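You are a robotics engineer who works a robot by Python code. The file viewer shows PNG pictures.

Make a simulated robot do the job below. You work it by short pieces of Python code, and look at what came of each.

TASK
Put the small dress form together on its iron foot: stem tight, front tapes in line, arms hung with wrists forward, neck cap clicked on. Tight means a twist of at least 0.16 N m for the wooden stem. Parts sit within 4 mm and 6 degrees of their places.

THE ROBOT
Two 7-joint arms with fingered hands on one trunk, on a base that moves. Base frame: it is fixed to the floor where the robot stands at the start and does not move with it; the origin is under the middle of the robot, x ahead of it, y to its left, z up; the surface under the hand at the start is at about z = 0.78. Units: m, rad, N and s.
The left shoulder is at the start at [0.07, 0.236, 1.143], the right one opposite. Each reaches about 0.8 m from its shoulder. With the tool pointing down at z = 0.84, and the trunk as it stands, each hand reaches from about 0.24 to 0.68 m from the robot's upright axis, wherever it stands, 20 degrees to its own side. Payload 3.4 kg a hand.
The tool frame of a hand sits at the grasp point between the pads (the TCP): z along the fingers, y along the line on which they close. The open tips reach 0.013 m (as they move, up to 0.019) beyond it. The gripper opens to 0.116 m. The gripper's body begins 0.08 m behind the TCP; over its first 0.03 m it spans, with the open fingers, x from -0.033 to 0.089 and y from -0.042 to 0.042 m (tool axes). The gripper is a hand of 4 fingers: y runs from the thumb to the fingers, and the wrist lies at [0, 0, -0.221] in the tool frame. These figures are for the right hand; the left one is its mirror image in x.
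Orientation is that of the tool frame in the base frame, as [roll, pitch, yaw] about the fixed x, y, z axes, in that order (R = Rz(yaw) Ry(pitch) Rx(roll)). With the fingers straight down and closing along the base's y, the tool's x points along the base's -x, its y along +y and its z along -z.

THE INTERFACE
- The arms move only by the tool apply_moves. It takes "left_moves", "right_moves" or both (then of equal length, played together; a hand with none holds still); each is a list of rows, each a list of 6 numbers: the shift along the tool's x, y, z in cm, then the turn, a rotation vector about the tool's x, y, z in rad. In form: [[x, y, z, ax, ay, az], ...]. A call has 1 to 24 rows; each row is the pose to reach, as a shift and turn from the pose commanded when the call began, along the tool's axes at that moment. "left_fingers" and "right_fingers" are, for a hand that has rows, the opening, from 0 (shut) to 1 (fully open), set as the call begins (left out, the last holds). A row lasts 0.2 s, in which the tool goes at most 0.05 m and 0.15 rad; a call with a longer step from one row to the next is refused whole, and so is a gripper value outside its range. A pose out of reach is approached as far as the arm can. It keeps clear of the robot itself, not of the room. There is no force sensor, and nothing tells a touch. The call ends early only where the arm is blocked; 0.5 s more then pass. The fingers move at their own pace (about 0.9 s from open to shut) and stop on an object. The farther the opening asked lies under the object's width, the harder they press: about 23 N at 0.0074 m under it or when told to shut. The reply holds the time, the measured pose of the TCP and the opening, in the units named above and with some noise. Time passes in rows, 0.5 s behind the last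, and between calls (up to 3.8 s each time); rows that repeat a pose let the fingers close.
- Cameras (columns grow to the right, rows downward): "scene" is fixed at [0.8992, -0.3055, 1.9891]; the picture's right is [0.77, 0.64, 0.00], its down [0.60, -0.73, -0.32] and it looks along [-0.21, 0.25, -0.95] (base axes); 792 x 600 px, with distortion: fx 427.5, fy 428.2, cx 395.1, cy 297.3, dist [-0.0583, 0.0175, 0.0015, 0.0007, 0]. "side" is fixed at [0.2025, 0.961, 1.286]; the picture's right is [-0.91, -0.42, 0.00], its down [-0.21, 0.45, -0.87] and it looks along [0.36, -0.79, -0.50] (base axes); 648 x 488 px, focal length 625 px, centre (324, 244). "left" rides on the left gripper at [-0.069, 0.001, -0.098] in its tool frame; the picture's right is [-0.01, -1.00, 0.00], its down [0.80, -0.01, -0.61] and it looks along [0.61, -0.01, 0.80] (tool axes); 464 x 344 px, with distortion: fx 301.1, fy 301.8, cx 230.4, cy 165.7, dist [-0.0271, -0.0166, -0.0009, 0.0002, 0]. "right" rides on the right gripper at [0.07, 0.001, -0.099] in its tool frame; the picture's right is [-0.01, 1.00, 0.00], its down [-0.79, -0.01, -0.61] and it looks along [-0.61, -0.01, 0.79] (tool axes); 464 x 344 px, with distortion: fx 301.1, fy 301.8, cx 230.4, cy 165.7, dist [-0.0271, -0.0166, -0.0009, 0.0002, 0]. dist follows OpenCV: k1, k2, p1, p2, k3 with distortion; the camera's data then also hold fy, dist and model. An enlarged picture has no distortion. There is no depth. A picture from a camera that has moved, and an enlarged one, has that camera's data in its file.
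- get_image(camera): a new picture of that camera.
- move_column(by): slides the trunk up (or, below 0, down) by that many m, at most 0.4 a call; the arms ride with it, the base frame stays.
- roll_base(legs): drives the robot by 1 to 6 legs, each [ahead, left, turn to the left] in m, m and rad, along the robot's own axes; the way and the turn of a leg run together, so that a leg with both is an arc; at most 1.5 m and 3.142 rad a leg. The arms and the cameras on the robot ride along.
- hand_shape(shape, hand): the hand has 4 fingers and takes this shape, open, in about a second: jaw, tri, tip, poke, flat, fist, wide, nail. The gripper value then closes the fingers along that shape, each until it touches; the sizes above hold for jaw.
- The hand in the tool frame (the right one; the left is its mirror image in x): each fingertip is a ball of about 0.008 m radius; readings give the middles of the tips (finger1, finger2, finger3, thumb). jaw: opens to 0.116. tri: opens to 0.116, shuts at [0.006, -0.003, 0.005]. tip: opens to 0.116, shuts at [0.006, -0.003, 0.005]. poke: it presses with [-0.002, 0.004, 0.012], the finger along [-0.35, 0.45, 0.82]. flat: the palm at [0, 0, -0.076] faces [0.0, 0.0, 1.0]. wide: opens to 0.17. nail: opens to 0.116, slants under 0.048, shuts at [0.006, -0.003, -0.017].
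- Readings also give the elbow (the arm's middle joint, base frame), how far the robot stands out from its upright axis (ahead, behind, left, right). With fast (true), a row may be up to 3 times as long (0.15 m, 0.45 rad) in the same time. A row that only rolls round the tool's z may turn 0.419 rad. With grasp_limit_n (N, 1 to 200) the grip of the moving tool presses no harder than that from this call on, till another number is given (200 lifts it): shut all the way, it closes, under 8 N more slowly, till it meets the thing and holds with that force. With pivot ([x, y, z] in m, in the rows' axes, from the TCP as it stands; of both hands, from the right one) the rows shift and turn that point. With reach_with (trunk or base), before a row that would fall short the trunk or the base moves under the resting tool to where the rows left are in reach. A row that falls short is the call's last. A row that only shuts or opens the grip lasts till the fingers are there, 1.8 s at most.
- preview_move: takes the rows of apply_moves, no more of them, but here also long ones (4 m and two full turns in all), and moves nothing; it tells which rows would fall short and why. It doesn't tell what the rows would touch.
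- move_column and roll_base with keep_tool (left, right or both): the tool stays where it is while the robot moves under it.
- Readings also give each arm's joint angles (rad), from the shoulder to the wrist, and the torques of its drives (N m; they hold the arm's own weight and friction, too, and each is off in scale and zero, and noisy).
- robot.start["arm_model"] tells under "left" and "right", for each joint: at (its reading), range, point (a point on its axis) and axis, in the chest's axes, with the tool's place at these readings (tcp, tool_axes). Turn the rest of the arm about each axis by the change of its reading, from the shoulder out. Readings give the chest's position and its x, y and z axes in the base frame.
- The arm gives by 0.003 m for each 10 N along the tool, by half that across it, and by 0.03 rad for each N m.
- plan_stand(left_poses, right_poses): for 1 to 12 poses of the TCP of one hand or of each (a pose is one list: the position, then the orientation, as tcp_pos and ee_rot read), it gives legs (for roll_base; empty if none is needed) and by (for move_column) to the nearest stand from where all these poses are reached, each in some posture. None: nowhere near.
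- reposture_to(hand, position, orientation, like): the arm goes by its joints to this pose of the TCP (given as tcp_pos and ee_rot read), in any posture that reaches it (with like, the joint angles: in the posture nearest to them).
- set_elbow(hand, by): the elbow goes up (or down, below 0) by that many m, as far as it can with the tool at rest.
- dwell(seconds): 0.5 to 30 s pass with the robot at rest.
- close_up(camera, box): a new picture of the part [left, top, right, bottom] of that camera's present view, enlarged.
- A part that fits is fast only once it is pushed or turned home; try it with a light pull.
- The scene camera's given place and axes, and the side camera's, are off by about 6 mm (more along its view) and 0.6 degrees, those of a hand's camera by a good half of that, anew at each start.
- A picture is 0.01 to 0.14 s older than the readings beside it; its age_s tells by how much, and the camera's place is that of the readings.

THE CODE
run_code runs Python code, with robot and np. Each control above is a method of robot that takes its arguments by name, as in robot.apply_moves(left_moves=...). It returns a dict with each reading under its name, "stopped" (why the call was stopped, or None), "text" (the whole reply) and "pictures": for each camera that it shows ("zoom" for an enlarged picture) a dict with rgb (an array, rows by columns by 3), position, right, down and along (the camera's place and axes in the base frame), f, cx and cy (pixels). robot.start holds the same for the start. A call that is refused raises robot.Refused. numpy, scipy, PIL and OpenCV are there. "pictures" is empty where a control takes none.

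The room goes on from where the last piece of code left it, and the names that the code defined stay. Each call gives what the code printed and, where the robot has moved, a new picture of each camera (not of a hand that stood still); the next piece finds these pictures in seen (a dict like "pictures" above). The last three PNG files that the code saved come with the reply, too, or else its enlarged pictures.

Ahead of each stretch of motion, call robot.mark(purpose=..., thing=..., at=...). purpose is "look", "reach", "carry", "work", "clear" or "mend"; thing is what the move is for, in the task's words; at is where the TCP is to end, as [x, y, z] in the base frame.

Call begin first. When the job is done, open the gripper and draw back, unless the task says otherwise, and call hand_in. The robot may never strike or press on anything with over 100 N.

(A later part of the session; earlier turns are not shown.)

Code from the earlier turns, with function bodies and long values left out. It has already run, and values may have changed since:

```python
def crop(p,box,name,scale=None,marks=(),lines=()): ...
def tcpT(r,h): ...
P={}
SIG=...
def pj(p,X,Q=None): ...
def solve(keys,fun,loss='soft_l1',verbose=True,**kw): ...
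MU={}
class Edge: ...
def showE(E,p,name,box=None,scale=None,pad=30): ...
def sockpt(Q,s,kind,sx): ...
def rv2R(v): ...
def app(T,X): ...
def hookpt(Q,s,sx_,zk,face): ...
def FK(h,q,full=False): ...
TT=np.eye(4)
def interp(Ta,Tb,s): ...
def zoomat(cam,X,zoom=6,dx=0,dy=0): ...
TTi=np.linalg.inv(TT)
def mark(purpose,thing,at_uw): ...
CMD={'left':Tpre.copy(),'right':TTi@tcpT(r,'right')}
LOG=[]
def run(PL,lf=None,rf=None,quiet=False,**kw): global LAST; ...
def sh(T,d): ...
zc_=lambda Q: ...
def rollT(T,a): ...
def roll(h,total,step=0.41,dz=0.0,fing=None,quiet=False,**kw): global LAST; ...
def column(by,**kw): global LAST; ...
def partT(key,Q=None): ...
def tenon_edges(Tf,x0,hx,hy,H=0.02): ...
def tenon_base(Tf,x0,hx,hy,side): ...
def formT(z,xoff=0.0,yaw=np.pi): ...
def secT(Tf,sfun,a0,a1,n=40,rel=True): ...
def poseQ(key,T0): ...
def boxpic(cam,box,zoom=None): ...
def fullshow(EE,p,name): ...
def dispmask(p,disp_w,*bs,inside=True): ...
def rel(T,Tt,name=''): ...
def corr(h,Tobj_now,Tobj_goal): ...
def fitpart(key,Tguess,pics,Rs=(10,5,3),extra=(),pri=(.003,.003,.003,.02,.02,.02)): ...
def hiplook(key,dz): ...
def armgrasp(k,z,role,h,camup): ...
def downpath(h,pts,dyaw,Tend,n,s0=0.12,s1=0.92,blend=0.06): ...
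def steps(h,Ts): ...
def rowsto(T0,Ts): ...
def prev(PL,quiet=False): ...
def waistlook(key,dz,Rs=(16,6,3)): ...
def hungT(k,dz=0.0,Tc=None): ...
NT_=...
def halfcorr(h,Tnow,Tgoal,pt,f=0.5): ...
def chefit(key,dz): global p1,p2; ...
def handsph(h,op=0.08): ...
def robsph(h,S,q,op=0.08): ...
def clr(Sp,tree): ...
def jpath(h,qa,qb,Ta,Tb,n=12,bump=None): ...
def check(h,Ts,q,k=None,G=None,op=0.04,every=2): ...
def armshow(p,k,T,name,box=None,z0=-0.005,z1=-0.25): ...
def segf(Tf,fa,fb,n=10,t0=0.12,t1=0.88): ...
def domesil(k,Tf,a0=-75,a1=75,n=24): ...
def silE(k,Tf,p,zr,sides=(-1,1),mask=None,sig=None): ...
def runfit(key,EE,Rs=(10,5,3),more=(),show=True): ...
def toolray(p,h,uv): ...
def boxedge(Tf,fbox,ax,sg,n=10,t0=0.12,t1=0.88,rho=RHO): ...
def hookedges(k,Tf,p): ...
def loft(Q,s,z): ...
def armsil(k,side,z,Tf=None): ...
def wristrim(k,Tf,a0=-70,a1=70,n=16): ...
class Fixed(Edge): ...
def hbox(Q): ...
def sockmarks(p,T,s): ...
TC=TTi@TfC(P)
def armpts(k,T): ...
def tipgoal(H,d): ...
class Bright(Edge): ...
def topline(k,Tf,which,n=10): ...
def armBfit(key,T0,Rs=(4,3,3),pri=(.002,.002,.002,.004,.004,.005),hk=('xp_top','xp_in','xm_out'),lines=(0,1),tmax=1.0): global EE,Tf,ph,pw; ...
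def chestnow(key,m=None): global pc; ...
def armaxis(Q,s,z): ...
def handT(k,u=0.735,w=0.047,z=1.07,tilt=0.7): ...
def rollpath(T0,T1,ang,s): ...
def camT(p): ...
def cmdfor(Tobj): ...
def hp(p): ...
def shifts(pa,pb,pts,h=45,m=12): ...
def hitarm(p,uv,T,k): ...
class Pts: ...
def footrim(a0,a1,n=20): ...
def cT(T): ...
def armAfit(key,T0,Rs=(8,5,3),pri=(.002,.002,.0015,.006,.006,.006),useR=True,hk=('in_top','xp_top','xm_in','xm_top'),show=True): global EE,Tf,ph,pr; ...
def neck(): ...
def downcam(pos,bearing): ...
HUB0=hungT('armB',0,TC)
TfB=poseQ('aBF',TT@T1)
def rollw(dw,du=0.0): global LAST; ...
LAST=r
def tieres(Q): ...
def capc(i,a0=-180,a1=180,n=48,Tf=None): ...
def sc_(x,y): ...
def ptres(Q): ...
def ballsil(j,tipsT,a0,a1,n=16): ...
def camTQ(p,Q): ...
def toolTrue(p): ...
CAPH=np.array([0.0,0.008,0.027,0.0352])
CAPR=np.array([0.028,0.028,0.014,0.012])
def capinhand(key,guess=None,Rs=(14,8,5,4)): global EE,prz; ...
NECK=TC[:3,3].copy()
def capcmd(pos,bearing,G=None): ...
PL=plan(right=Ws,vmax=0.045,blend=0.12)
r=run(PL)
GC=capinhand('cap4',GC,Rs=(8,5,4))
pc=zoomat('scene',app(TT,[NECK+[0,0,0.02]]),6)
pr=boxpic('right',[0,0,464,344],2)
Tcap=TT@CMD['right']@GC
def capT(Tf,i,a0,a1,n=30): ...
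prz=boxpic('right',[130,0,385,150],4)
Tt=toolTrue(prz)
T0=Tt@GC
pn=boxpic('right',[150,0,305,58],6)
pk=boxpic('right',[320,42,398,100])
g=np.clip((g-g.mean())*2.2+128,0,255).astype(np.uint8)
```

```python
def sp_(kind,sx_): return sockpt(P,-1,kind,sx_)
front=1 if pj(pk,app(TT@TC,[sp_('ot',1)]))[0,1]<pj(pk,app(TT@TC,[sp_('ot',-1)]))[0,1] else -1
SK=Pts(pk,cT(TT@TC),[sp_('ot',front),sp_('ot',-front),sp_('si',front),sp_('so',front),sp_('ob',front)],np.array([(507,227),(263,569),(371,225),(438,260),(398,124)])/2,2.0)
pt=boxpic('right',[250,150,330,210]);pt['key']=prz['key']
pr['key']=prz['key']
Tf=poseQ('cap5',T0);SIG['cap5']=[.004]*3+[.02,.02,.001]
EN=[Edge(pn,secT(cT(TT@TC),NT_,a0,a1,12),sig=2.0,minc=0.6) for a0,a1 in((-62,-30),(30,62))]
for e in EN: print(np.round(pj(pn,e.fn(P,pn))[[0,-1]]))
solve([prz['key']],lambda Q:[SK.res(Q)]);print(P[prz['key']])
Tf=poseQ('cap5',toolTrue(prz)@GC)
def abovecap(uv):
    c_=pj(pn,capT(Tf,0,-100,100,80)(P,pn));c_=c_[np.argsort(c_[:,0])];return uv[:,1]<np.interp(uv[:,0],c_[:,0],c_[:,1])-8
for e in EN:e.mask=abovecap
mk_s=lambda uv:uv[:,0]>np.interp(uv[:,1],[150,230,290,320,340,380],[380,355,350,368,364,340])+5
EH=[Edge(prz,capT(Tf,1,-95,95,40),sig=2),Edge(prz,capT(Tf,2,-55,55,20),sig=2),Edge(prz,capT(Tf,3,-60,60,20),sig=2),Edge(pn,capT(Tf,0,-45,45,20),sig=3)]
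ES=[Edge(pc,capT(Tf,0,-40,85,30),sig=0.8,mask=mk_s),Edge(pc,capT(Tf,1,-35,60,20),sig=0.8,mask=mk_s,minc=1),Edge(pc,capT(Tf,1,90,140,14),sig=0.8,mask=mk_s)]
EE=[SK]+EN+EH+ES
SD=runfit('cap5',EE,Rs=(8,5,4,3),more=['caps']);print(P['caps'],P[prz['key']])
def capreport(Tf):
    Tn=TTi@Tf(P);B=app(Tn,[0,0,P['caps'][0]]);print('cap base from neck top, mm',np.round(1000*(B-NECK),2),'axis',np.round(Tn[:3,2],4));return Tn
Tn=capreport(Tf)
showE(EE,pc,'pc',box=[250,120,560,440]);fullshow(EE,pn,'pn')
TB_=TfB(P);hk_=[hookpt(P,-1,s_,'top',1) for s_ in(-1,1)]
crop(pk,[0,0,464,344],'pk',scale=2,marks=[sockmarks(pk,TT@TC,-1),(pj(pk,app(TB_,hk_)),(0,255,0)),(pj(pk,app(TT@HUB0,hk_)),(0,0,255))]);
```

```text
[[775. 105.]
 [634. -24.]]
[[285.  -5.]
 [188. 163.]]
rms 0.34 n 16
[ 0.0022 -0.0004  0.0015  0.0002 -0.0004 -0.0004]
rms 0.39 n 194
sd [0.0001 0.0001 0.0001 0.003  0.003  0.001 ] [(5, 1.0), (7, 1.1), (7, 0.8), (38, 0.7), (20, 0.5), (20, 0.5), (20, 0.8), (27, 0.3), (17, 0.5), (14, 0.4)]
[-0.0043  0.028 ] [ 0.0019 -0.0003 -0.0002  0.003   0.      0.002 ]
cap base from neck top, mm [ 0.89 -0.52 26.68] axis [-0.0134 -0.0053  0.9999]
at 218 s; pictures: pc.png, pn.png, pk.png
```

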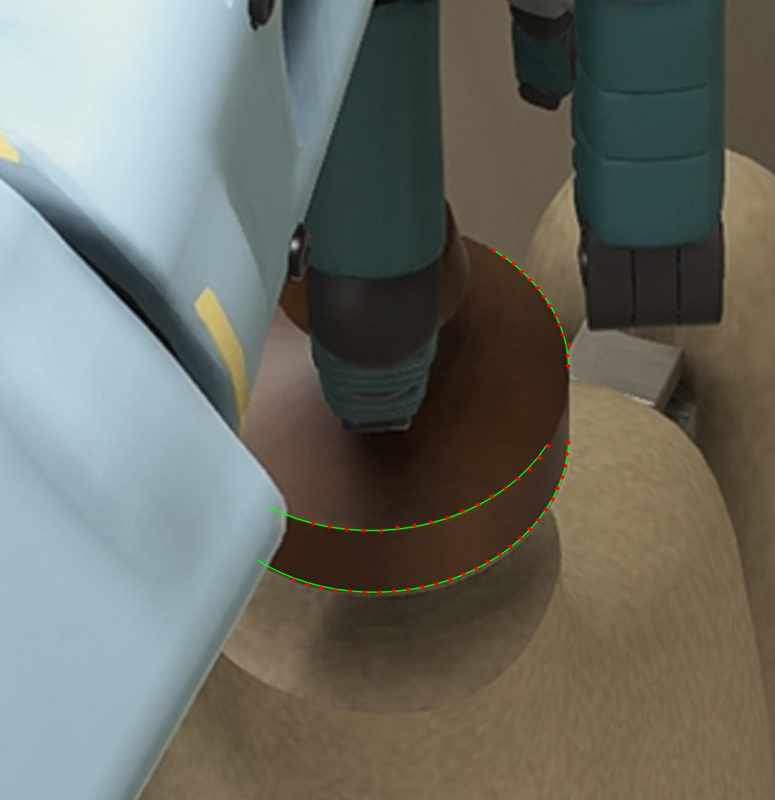

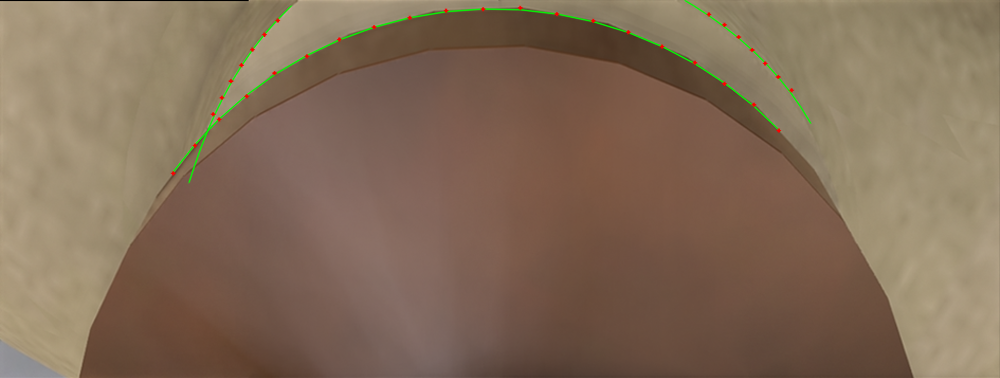

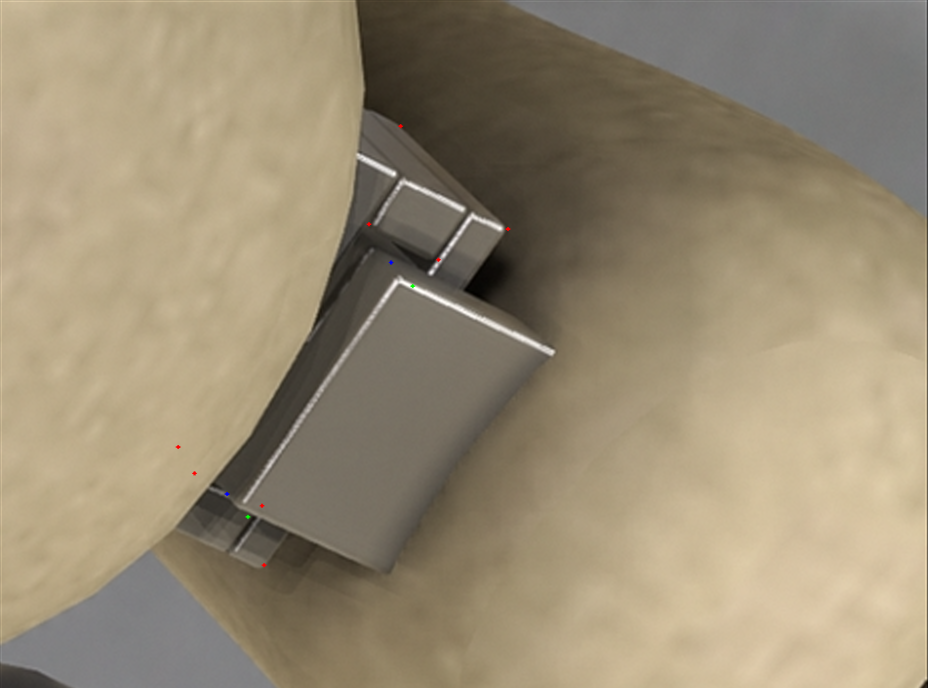

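```python
BASE=np.array([0,0,P['caps'][0]])
def capgoal(Tn,d,f=0.8):
    G=Tn.copy();G[:3,:3]=rv2R(f*np.cross(Tn[:3,2],[0,0,1.]))@Tn[:3,:3];G[:3,3]=NECK+d-G[:3,:3]@BASE;return G
G_=capgoal(Tn,[0,0,0.0145]);Tc=corr('right',Tn,G_)
r=run({'right':[interp(CMD['right'],Tc,0.6),Tc]});print(r['right_fingertips'])
def capfit(key,Tguess,Rs=(8,5,4,3),neckpts=True):
    global prz,pn,pk,pc,EE,Tf,GC
    prz=boxpic('right',[145,0,310,150],4);kk=prz['key'];SIG[kk]=[.003]*3+[.003]*3;P[kk]=KEYC.copy();MU[kk]=KEYC.copy()
    pn=boxpic('right',[150,0,305,58],6);pn['key']=kk
    pc=zoomat('scene',app(TT,[NECK+[0,0,0.02]]),6)
    Tf=poseQ(key,TT@Tguess);SIG[key]=[.002]*3+[.02,.02,.001]
    # bring the hand camera in line with the guess first
    EH=[Edge(prz,capT(Tf,1,-95,95,40),sig=2),Edge(prz,capT(Tf,2,-55,55,20),sig=2),Edge(prz,capT(Tf,3,-60,60,20),sig=2),Edge(pn,capT(Tf,0,-45,45,20),sig=3)]
    for R in(16,10,5):
        for e in EH[:3]:e.meas(R)
        solve([kk],lambda Q:[e.res(Q) for e in EH[:3]],verbose=False)
    EN=[Edge(pn,secT(cT(TT@TC),NT_,-62,62,40),sig=2.5,minc=0.6,mask=abovecap)] if neckpts else []
    ES=[Edge(pc,capT(Tf,0,-25,85,30),sig=0.8),Edge(pc,capT(Tf,1,-20,60,20),sig=0.8,minc=1),Edge(pc,capT(Tf,1,90,135,14),sig=0.8)]
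    EE=EN+EH+ES;runfit(key,EE,Rs=Rs);print('key',P[kk])
    Tn=capreport(Tf);GC=np.linalg.inv(toolTrue(prz))@Tf(P);print('knob in tool',np.round(app(GC,[0,0,0.027]),4),'axis',np.round(GC[:3,2],4))
    Es=[e for e in EE if e.p is pc]
    crop(pc,[250,120,560,440],'pc',marks=[e.m[e.ok] for e in Es],lines=[pj(pc,e.fn(P,pc)) for e in Es]+[(pj(pc,secT(cT(TT@TC),NT_,-60,80,60)(P,pc)),(0,0,255))]);fullshow(EE,pn,'pn');return Tn
KEYC=P[prz['key']].copy()
Tn=capfit('cap6',G_)
```

```text
NOTE ["right joints allow a turn about the tool's z of: [3.84, -2.793]"]
left uwz [0.351  0.4977 0.9296] z [ 0.007 -0.001 -1.   ] y [-0.042 -0.999  0.001] w 0.0781 q [-0.942, 0.281, 0.822, 2.231, 0.784, -1.569, -2.011] tq [-3.34, 4.07, 4.12, 3.7, -0.05, -0.08, -0.03]
right uwz [0.5117 0.0528 1.2966] z [ 0.002  0.009 -1.   ] y [-0.424  0.906  0.008] w 0.0187 q [2.012, 0.26, -1.382, 1.854, 2.066, -1.71, -0.332] tq [9.45, 2.14, 5.09, -1.49, 0.02, 0.07, 0.01]
t 218.9 stopped None chest [0.204 0.029 1.336] hd 0.0041
right meas-cmd mm [-1.1 -1.8  2.1] rot [-0.0001 -0.0034  0.0014]
[[0.0198, 0.0189, 0.0048], [-0.0184, 0.005, -0.0001], [-0.0193, -0.0045, 0.0], [0.0195, -0.0173, 0.0038]]
rms 0.74 n 193
sd [0.0001 0.0001 0.0002 0.0035 0.0037 0.001 ] [(19, 1.2), (39, 1.0), (20, 0.5), (20, 0.4), (20, 1.1), (29, 1.0), (20, 1.0), (14, 0.5)]
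key [ 0.0021 -0.0011 -0.0002  0.0065  0.0035  0.0039]
cap base from neck top, mm [-0.02 -0.21 13.01] axis [-0.0121  0.0015  0.9999]
knob in tool [0.0193 0.0009 0.0045] axis [-0.002   0.0132 -0.9999]
at 219 s; pictures: scene, right, side, pc.png, pn.png
```

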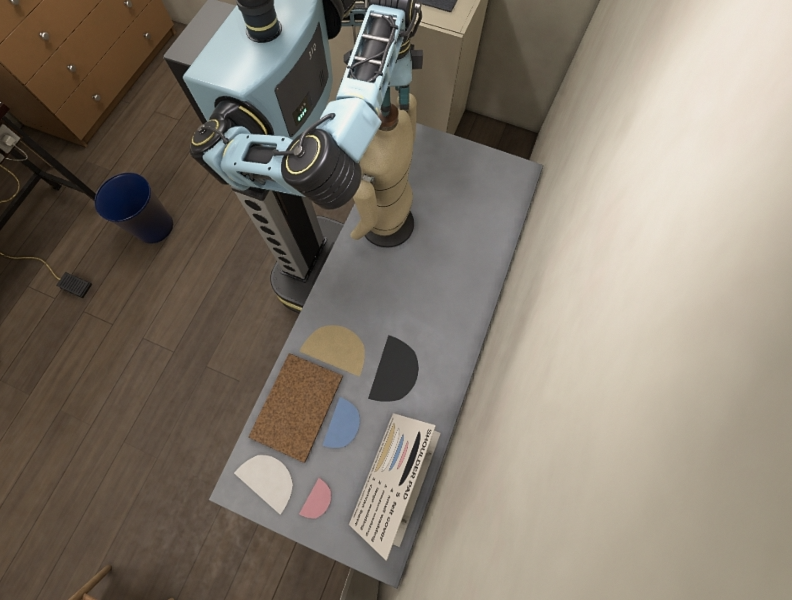

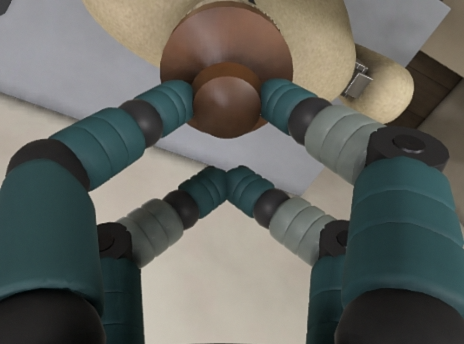

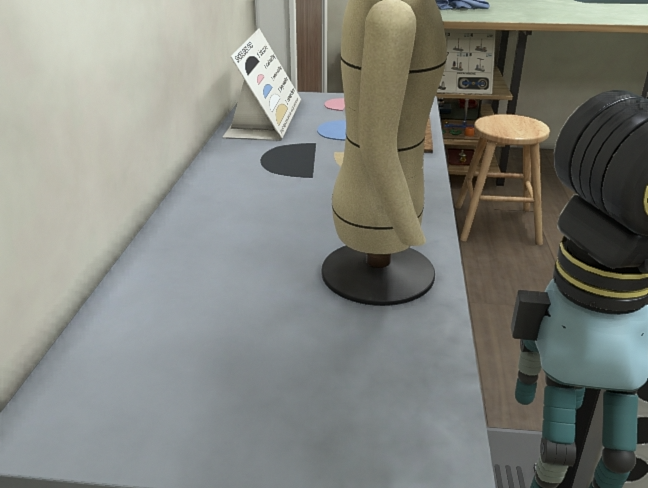

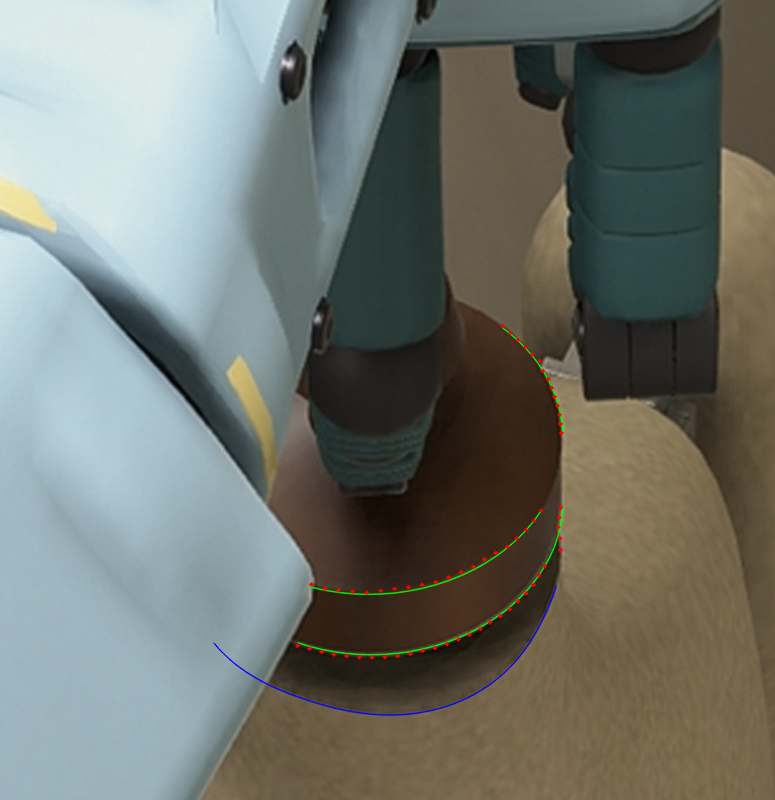

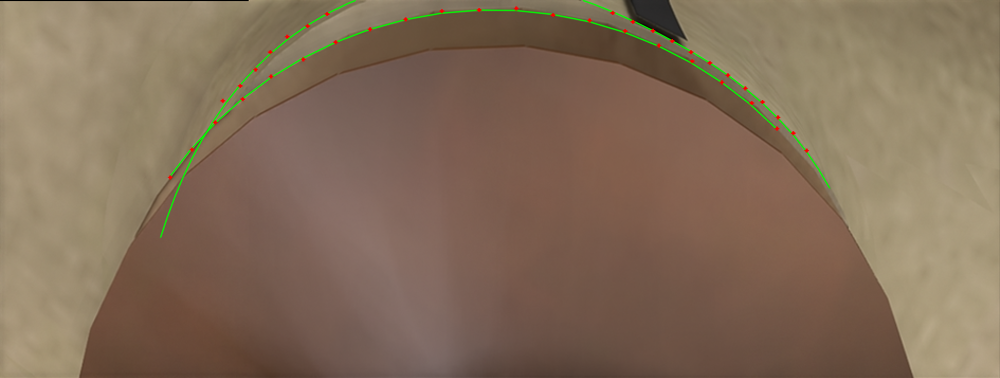

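```python
T0_=CMD['right'];d_=np.array([0.0001,0.0001,-0.007])
r=run({'right':[sh(T0_,d_*0.45),sh(T0_,d_)]});print(r['right_fingertips'])
KEYC=P[prz['key']].copy()*0.5+KEYC*0.5
Tn=capfit('cap7',sh(Tn,d_),neckpts=False)
```

```text
NOTE ["right joints allow a turn about the tool's z of: [3.84, -2.793]"]
left uwz [0.351  0.4977 0.9296] z [ 0.007 -0.001 -1.   ] y [-0.042 -0.999  0.001] w 0.0781 q [-0.942, 0.281, 0.822, 2.231, 0.784, -1.569, -2.011] tq [-3.44, 3.72, 4.09, 3.75, -0.06, -0.07, -0.03]
right uwz [0.5123 0.0528 1.2873] z [ 0.     0.011 -1.   ] y [-0.424  0.906  0.01 ] w 0.0187 q [1.998, 0.264, -1.391, 1.871, 2.053, -1.696, -0.326] tq [9.54, 2.17, 5.26, -1.42, 0.1, 0.03, 0.02]
t 219.9 stopped None chest [0.204 0.029 1.336] hd 0.0041
right meas-cmd mm [-0.7 -1.9 -0.2] rot [ 0.0013 -0.0016  0.0014]
[[0.0198, 0.0189, 0.0048], [-0.0184, 0.005, -0.0001], [-0.0193, -0.0045, 0.0], [0.0195, -0.0173, 0.0038]]
rms 0.77 n 172
sd [0.0007 0.0009 0.0012 0.0041 0.0044 0.001 ] [(38, 0.8), (20, 0.5), (20, 0.4), (19, 1.4), (29, 1.0), (20, 1.0), (14, 0.5)]
key [ 0.0008 -0.0007 -0.0009  0.0072  0.0087  0.0066]
cap base from neck top, mm [ 0.56 -1.97  6.85] axis [-0.0154  0.0055  0.9999]
knob in tool [0.0193 0.0009 0.0047] axis [-0.0011  0.0126 -0.9999]
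at 220 s; pictures: scene, right, side, pc.png, pn.png
```

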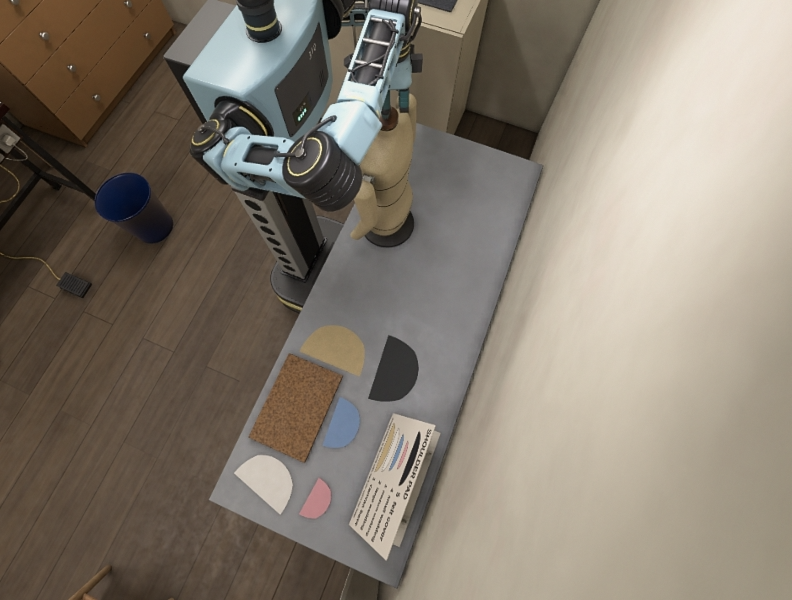

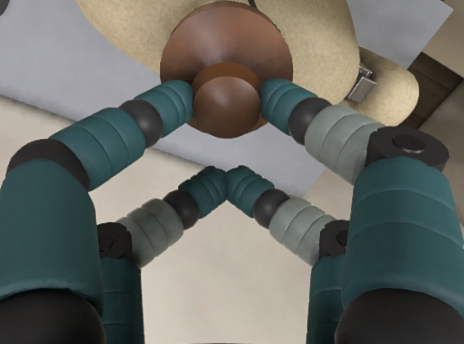

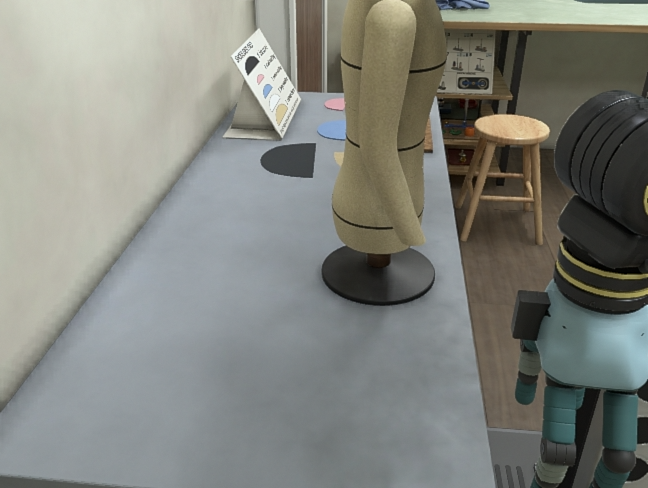

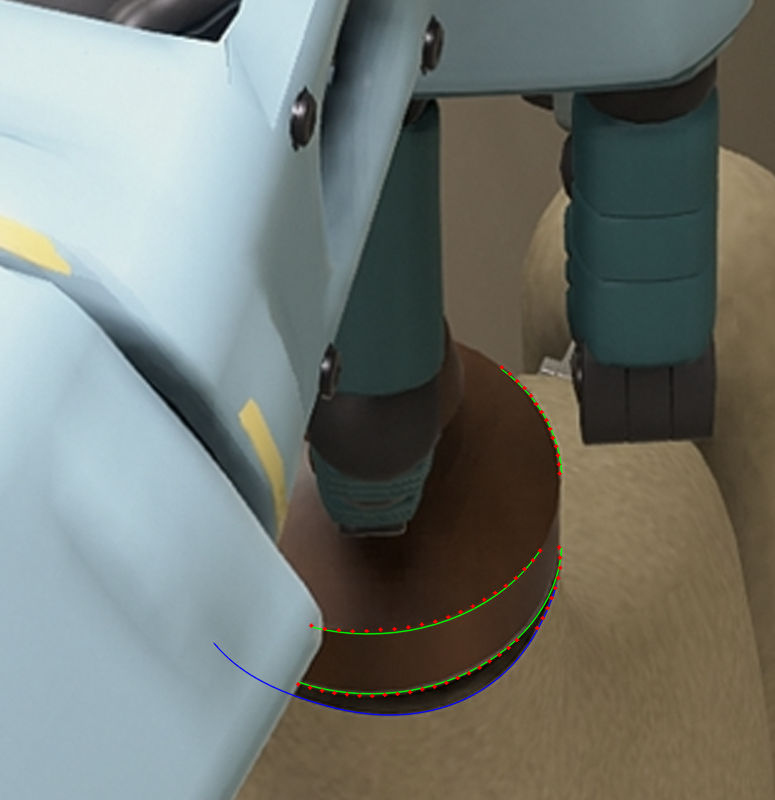

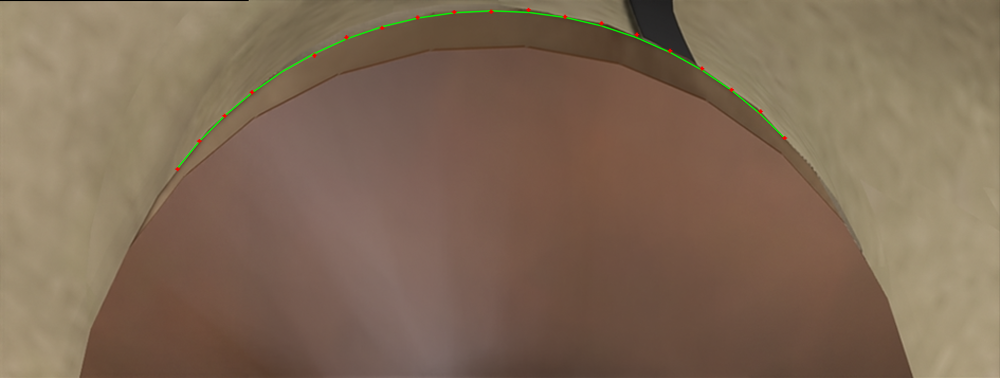

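```python
TQ0=np.array(LAST['right_joint torques']);Z0=CMD['right'][2,3];PRE=CMD['right'].copy()
def force(r,tq0=None):
    """force on the tool (table frame) from the change of the drive torques"""
    q=np.array(r['right_joint angles']);T,pts,axs=FK('right',q,True);J=np.cross(axs,T[:3,3]-pts);dt=np.array(r['right_joint torques'])-(TQ0 if tq0 is None else tq0)
    W=np.array([1/.3,1/.3,1/.15,1/.15,1/.05,1/.05,1/.05]);F=np.linalg.lstsq(J*W[:,None],-dt*W,rcond=None)[0];return np.round(F,1)
mark("work","neck cap, press home",sh(PRE,[0,0,-0.006])[:3,3])
r=run({'right':[sh(PRE,[0,0.0002,-z_]) for z_ in(0.003,0.006,0.0085,0.0105)]});print(r['right_fingertips'],'force',force(r))
Tq=np.eye(4);Tq[:3,:3]=Tn[:3,:3];Tq[:3,3]=NECK-Tq[:3,:3]@BASE
def capscene(key,Tq):
    global pc
    pc=zoomat('scene',app(TT,[NECK+[0,0,0.02]]),6);Tf=poseQ(key,TT@Tq);SIG[key]=[.0003,.0003,.003,.005,.005,.001]
    ES=[Edge(pc,capT(Tf,0,-15,70,30),sig=0.8),Edge(pc,capT(Tf,1,-10,60,20),sig=0.8,minc=1),Edge(pc,capT(Tf,1,90,135,14),sig=0.8)]
    runfit(key,ES,Rs=(7,4,3));Tn=capreport(Tf)
    crop(pc,[280,200,520,440],'pc',marks=[e.m[e.ok] for e in ES],lines=[(pj(pc,secT(cT(TT@TC),NT_,-60,80,60)(P,pc)),(0,0,255))]);return Tn
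Tq[:3,:3]=np.eye(3);Tq[:3,3]=NECK-BASE
Tn=capscene('cap8',Tq)
GC=capinhand('cap8h',GC,Rs=(14,8,5,4))
```

```text
NOTE ["right joints allow a turn about the tool's z of: [3.84, -2.793]"]
left uwz [0.3489 0.4969 0.9298] z [ 0.008 -0.001 -1.   ] y [-0.042 -0.999  0.001] w 0.0781 q [-0.942, 0.281, 0.82, 2.231, 0.784, -1.567, -2.011] tq [-3.58, 3.76, 4.13, 3.9, -0.01, -0.13, -0.03]
right uwz [0.5126 0.0541 1.2825] z [-0.003  0.01  -1.   ] y [-0.422  0.907  0.011] w 0.0186 q [1.986, 0.264, -1.4, 1.874, 2.042, -1.689, -0.326] tq [6.95, 0.1, 2.32, -0.33, -0.04, -0.01, 0.01]
t 221.3 stopped None chest [0.204 0.031 1.338] hd 0.0041
right meas-cmd mm [-0.4 -0.8  5.5] rot [ 0.001   0.0015 -0.0006]
[[0.0198, 0.0189, 0.0048], [-0.0184, 0.005, -0.0001], [-0.0193, -0.0045, 0.0], [0.0195, -0.0173, 0.0038]] force [-0.6 -0.2 10.3]
rms 0.73 n 70
sd [0.0002 0.0002 0.0004 0.004  0.0061 0.001 ] [(30, 0.6), (20, 0.7), (14, 0.3)]
cap base from neck top, mm [-0.09 -0.13  0.14] axis [-0.0066  0.0047  1.    ]
rms 0.37 n 95
cap base in tool [0.0193 0.0005 0.0312] axis [-0.0035  0.0138 -0.9999] knob [0.0192 0.0008 0.0042] sd [0.0001 0.     0.0003 0.0024 0.0024 0.001 ]
at 221 s; pictures: scene, right, side, pc.png, pr.png
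```

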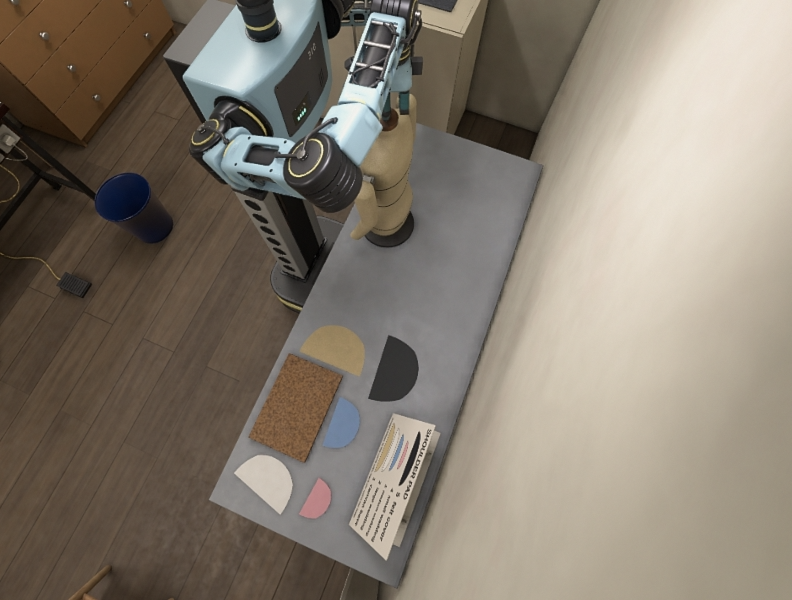

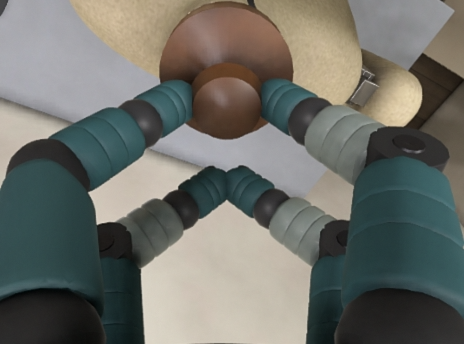

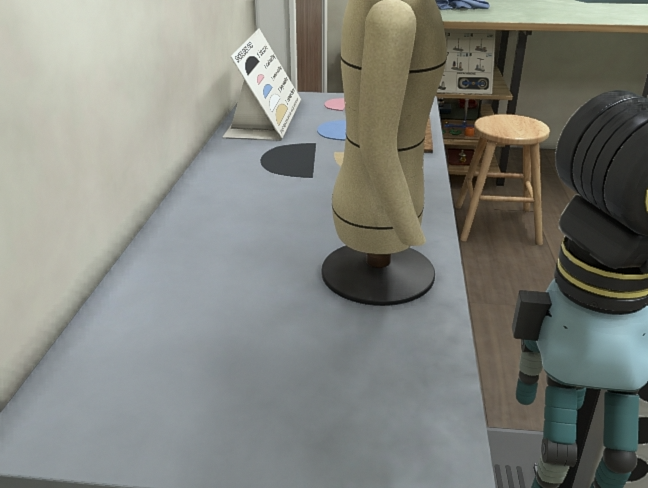

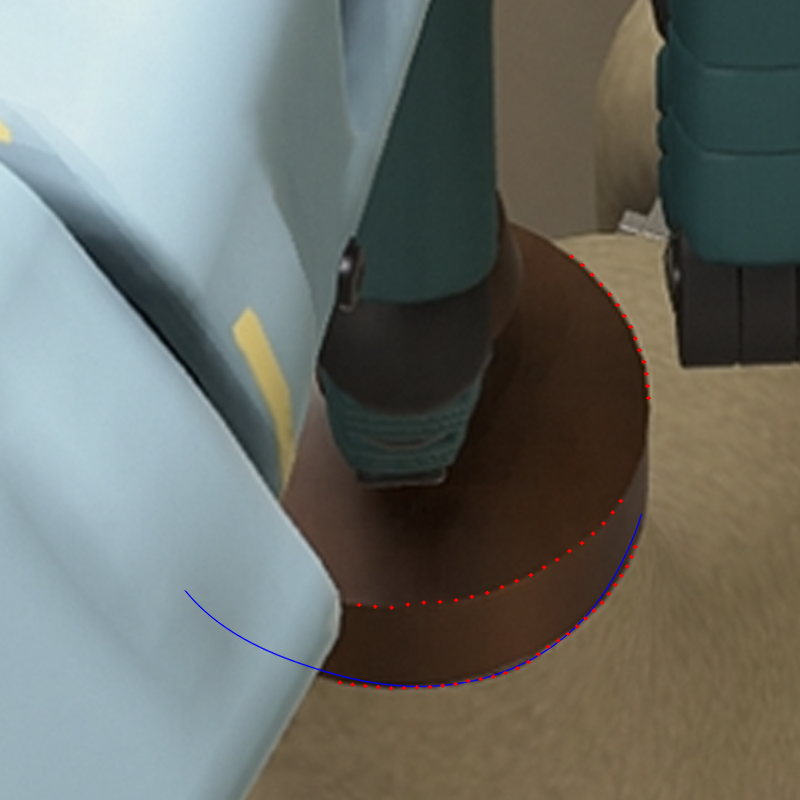

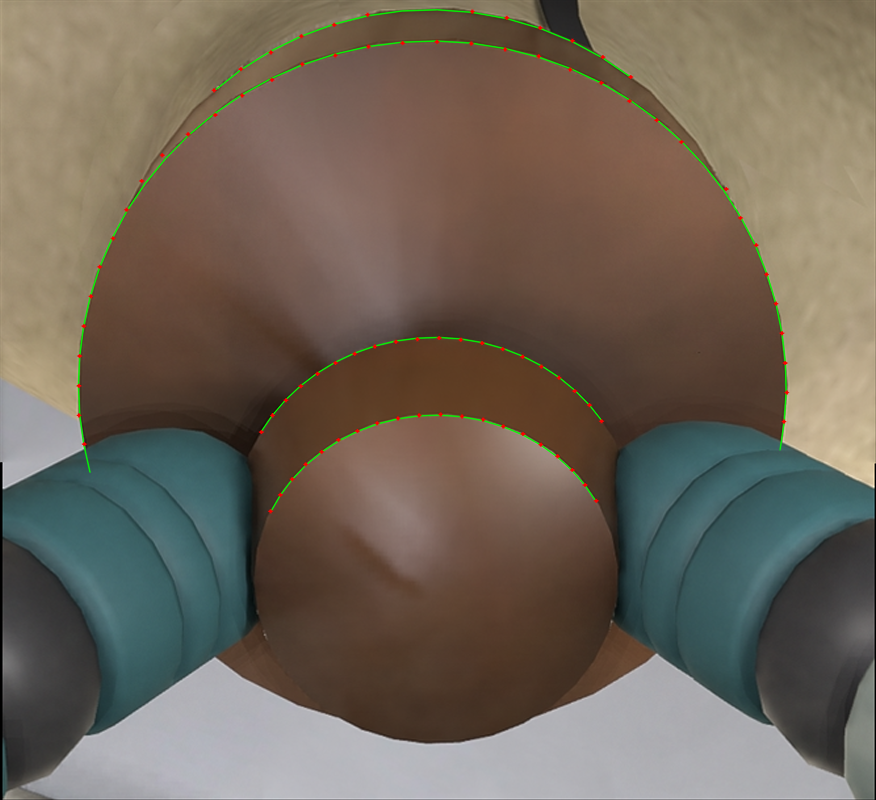

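```python
pc_a=pc
r=run({'right':[sh(PRE,[0,0.0002,-z_]) for z_ in(0.0125,0.0142)]});print(r['right_fingertips'],'force',force(r))
Tn=capscene('cap9',Tq)
GC=capinhand('cap9h',GC,Rs=(14,8,5,4))
```

```text
NOTE ["right joints allow a turn about the tool's z of: [3.84, -2.793]"]
left uwz [0.3485 0.4968 0.9299] z [ 0.008 -0.001 -1.   ] y [-0.042 -0.999  0.001] w 0.0781 q [-0.942, 0.281, 0.82, 2.231, 0.784, -1.567, -2.011] tq [-3.32, 3.71, 4.0, 3.83, -0.05, -0.09, -0.04]
right uwz [0.5107 0.0533 1.2813] z [-0.005  0.011 -1.   ] y [-0.422  0.907  0.012] w 0.019 q [1.983, 0.262, -1.401, 1.876, 2.044, -1.689, -0.323] tq [5.2, -0.62, 0.15, 1.03, 0.0, 0.11, 0.0]
t 222.1 stopped None chest [0.203 0.031 1.338] hd 0.0041
right meas-cmd mm [-2.2 -1.6  8. ] rot [ 0.001   0.0037 -0.0006]
[[0.0198, 0.0189, 0.0048], [-0.0184, 0.005, -0.0001], [-0.0193, -0.0045, 0.0], [0.0195, -0.0173, 0.0038]] force [-0.1 -0.7 18.3]
rms 0.86 n 70
sd [0.0005 0.0007 0.001  0.004  0.007  0.001 ] [(30, 0.6), (20, 0.6), (14, 0.3)]
cap base from neck top, mm [-1.12 -0.5   0.57] axis [-0.0101  0.0052  0.9999]
rms 0.39 n 98
cap base in tool [0.0191 0.0004 0.0307] axis [ 0.0032  0.0152 -0.9999] knob [0.0192 0.0008 0.0037] sd [0.     0.     0.0003 0.0024 0.0024 0.001 ]
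at 222 s; pictures: scene, side, pc.png, pr.png
```

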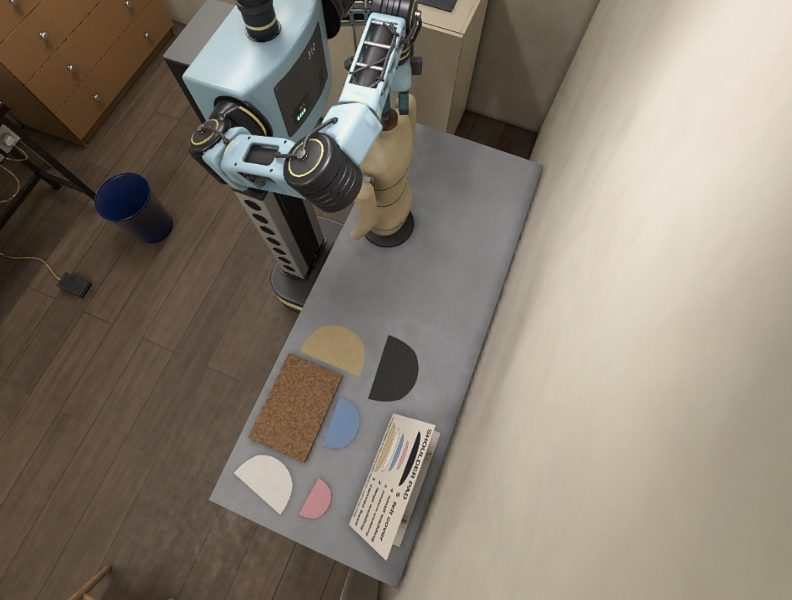

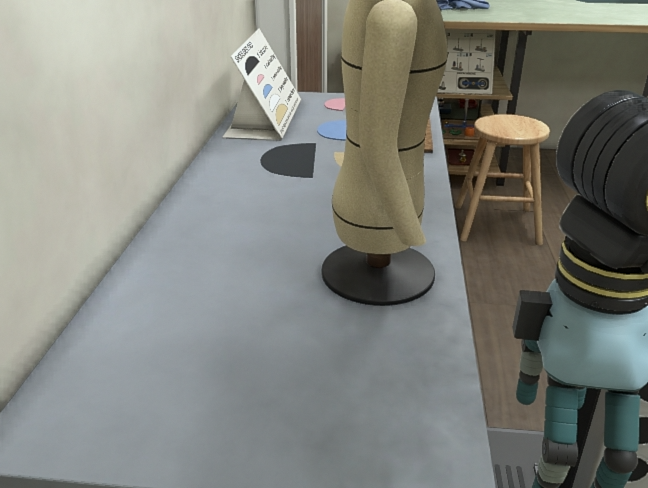

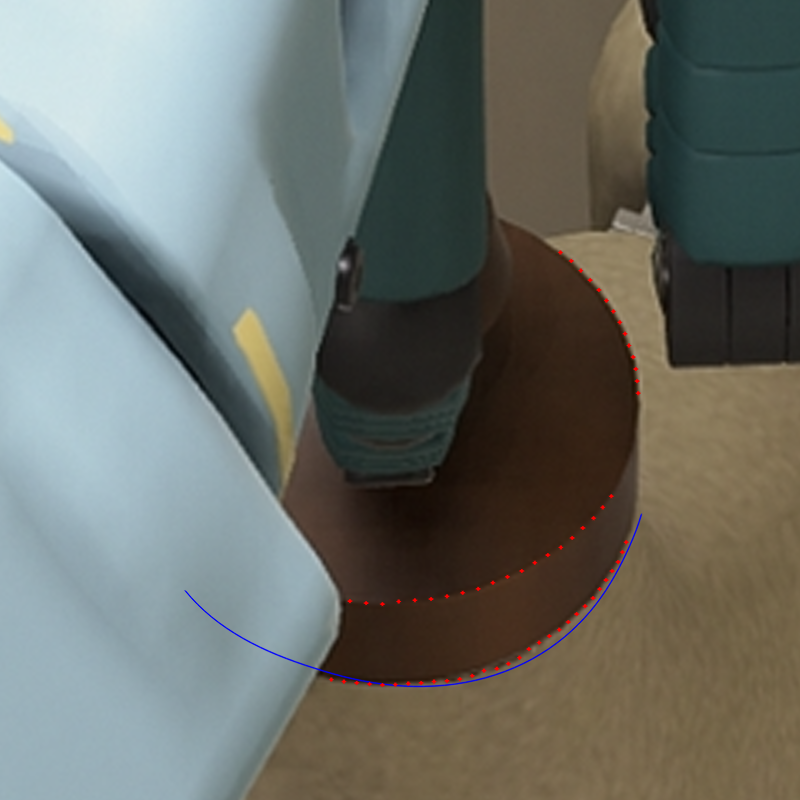

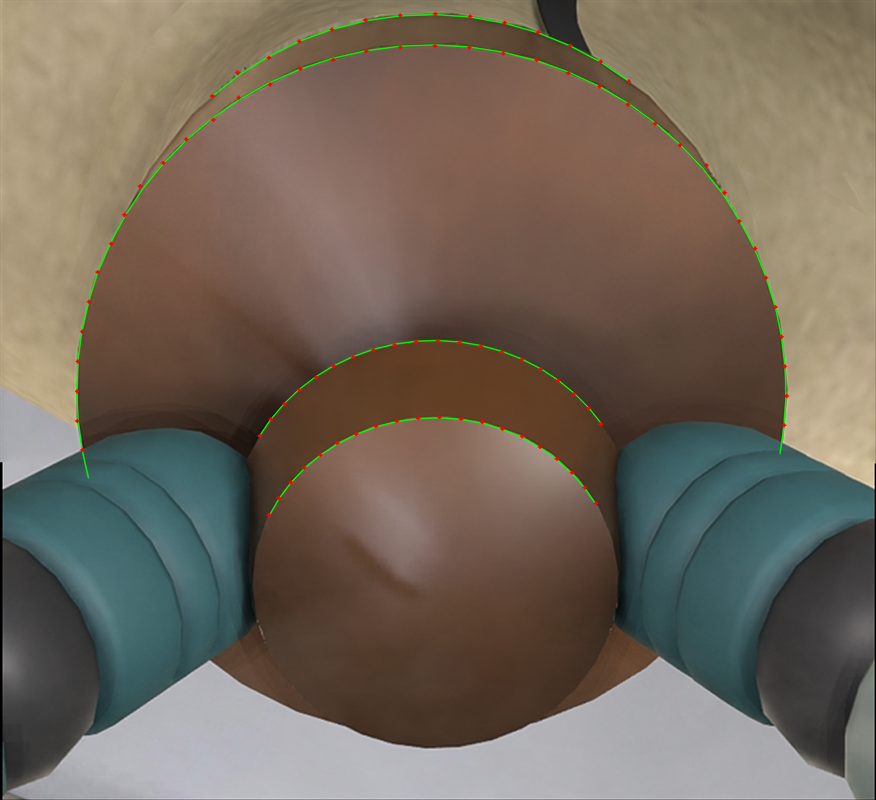

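```python
ps0=boxpic('side',[335,0,450,255],4)
tgt=sh(PRE,[0,0.0002,-0.003])
mark("work","neck cap, light pull to check that it has clicked on",tgt[:3,3])
Ts=[sh(PRE,[0,0.0002,z]) for z in (-0.010,-0.006,-0.004,-0.003)]
r=run({'right':Ts})
print('force',force(r))
Tn=capscene('cs_pull',Tq)
```

```text
NOTE ["right joints allow a turn about the tool's z of: [3.84, -2.793]"]
left uwz [0.351  0.4978 0.9299] z [ 0.007 -0.001 -1.   ] y [-0.042 -0.999  0.001] w 0.0781 q [-0.942, 0.281, 0.822, 2.232, 0.785, -1.571, -2.011] tq [-3.33, 3.65, 3.94, 3.66, -0.05, -0.05, -0.05]
right uwz [0.5131 0.0533 1.2834] z [-0.001  0.012 -1.   ] y [-0.424  0.906  0.012] w 0.0197 q [1.988, 0.262, -1.395, 1.874, 2.042, -1.693, -0.323] tq [11.57, 2.67, 6.75, -2.19, 0.17, -0.07, 0.02]
t 223.3 stopped None chest [0.205 0.031 1.337] hd 0.0041
right meas-cmd mm [ 0.2 -1.6 -1.1] rot [0.0027 0.0001 0.0014]
force [ 0.2  0.6 -5.9]
rms 0.77 n 70
sd [0.0003 0.0003 0.0005 0.0043 0.0056 0.001 ] [(30, 0.6), (20, 0.7), (14, 0.2)]
cap base from neck top, mm [0.72 0.05 1.19] axis [-0.0044  0.0059  1.    ]
at 223 s; pictures: scene, side, pc.png
```

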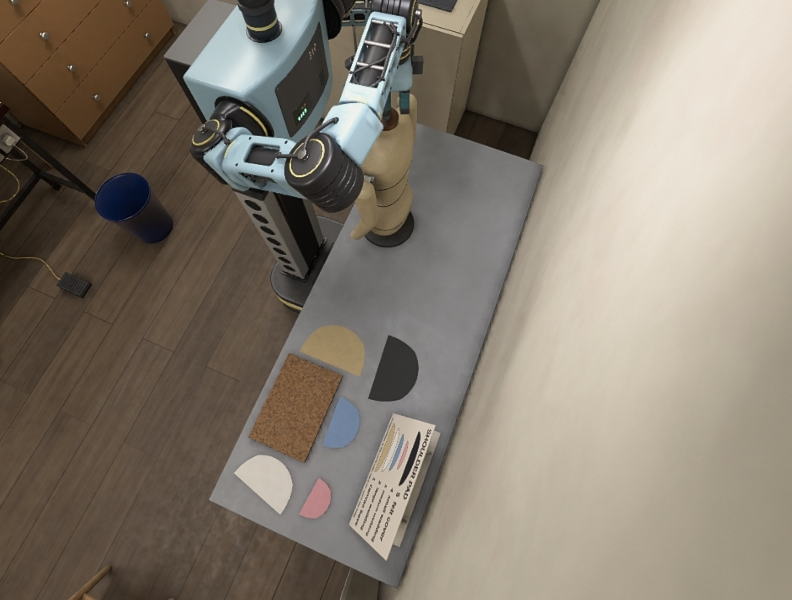

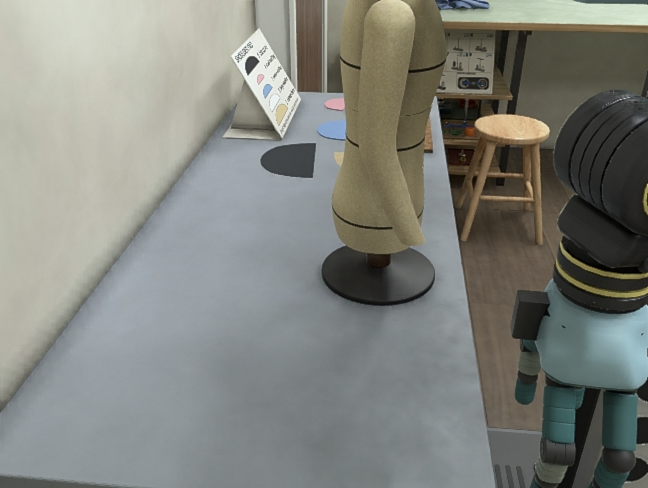

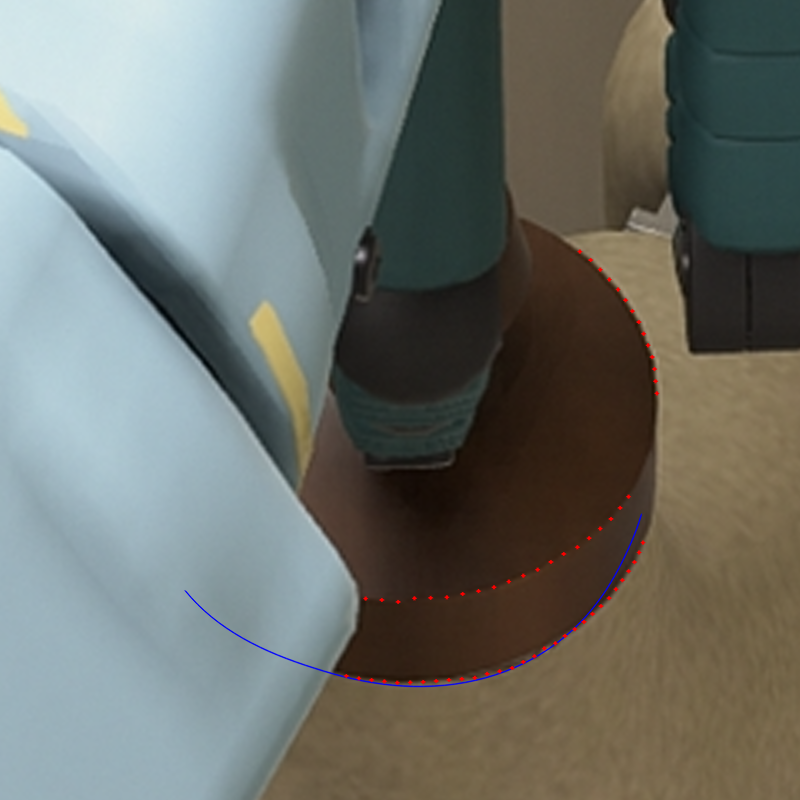

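```python
for r_ in LOG[-9:]:
    Tm=TTi@tcpT(r_,'right');print(r_['t'],np.round(Tm[:3,3],4),r_['right_width'],r_['right_joint torques'],force(r_))
ps1=boxpic('side',[335,0,450,255],4)
from PIL import Image
a=ps0['rgb'];b=ps1['rgb'];print(a.shape)
Image.fromarray(np.hstack([a,b])).save('cmp.png')
ph=robot.get_image(camera='right')['pictures']['right']
Image.fromarray(ph['rgb']).resize((928,688),Image.LANCZOS).save('ph.png')
```

```text
209.5 [ 0.5445 -0.8204  0.8658] 0.0206 [5.76, 11.5, 4.36, 1.97, 0.06, 0.01, -0.01] [ 1.  -0.5 -6.9]
210.3 [ 0.5444 -0.8204  0.8657] 0.0193 [5.28, 11.78, 4.47, 2.24, 0.06, 0.0, 0.0] [ 1.1 -0.6 -7.4]
212.6 [ 0.5459 -0.5858  0.8665] 0.0191 [5.07, 11.9, 4.35, 2.16, 0.03, 0.02, 0.02] [ 1.1 -0.4 -7. ]
218.0 [0.5136 0.0536 1.3083] 0.0187 [10.01, 2.19, 5.28, -1.58, 0.11, 0.0, 0.03] [-0.   0.2 -0.5]
218.9 [0.5117 0.0528 1.2966] 0.0187 [9.45, 2.14, 5.09, -1.49, 0.02, 0.07, 0.01] [-0.4 -0.2  0.5]
219.9 [0.5123 0.0528 1.2873] 0.0187 [9.54, 2.17, 5.26, -1.42, 0.1, 0.03, 0.02] [0. 0. 0.]
221.3 [0.5126 0.0541 1.2825] 0.0186 [6.95, 0.1, 2.32, -0.33, -0.04, -0.01, 0.01] [-0.6 -0.2 10.3]
222.1 [0.5107 0.0533 1.2813] 0.019 [5.2, -0.62, 0.15, 1.03, 0.0, 0.11, 0.0] [-0.1 -0.7 18.3]
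223.3 [0.5131 0.0533 1.2834] 0.0197 [11.57, 2.67, 6.75, -2.19, 0.17, -0.07, 0.02] [ 0.2  0.6 -5.9]
(1019, 647, 3)
at 223 s; pictures: cmp.png, ph.png
```

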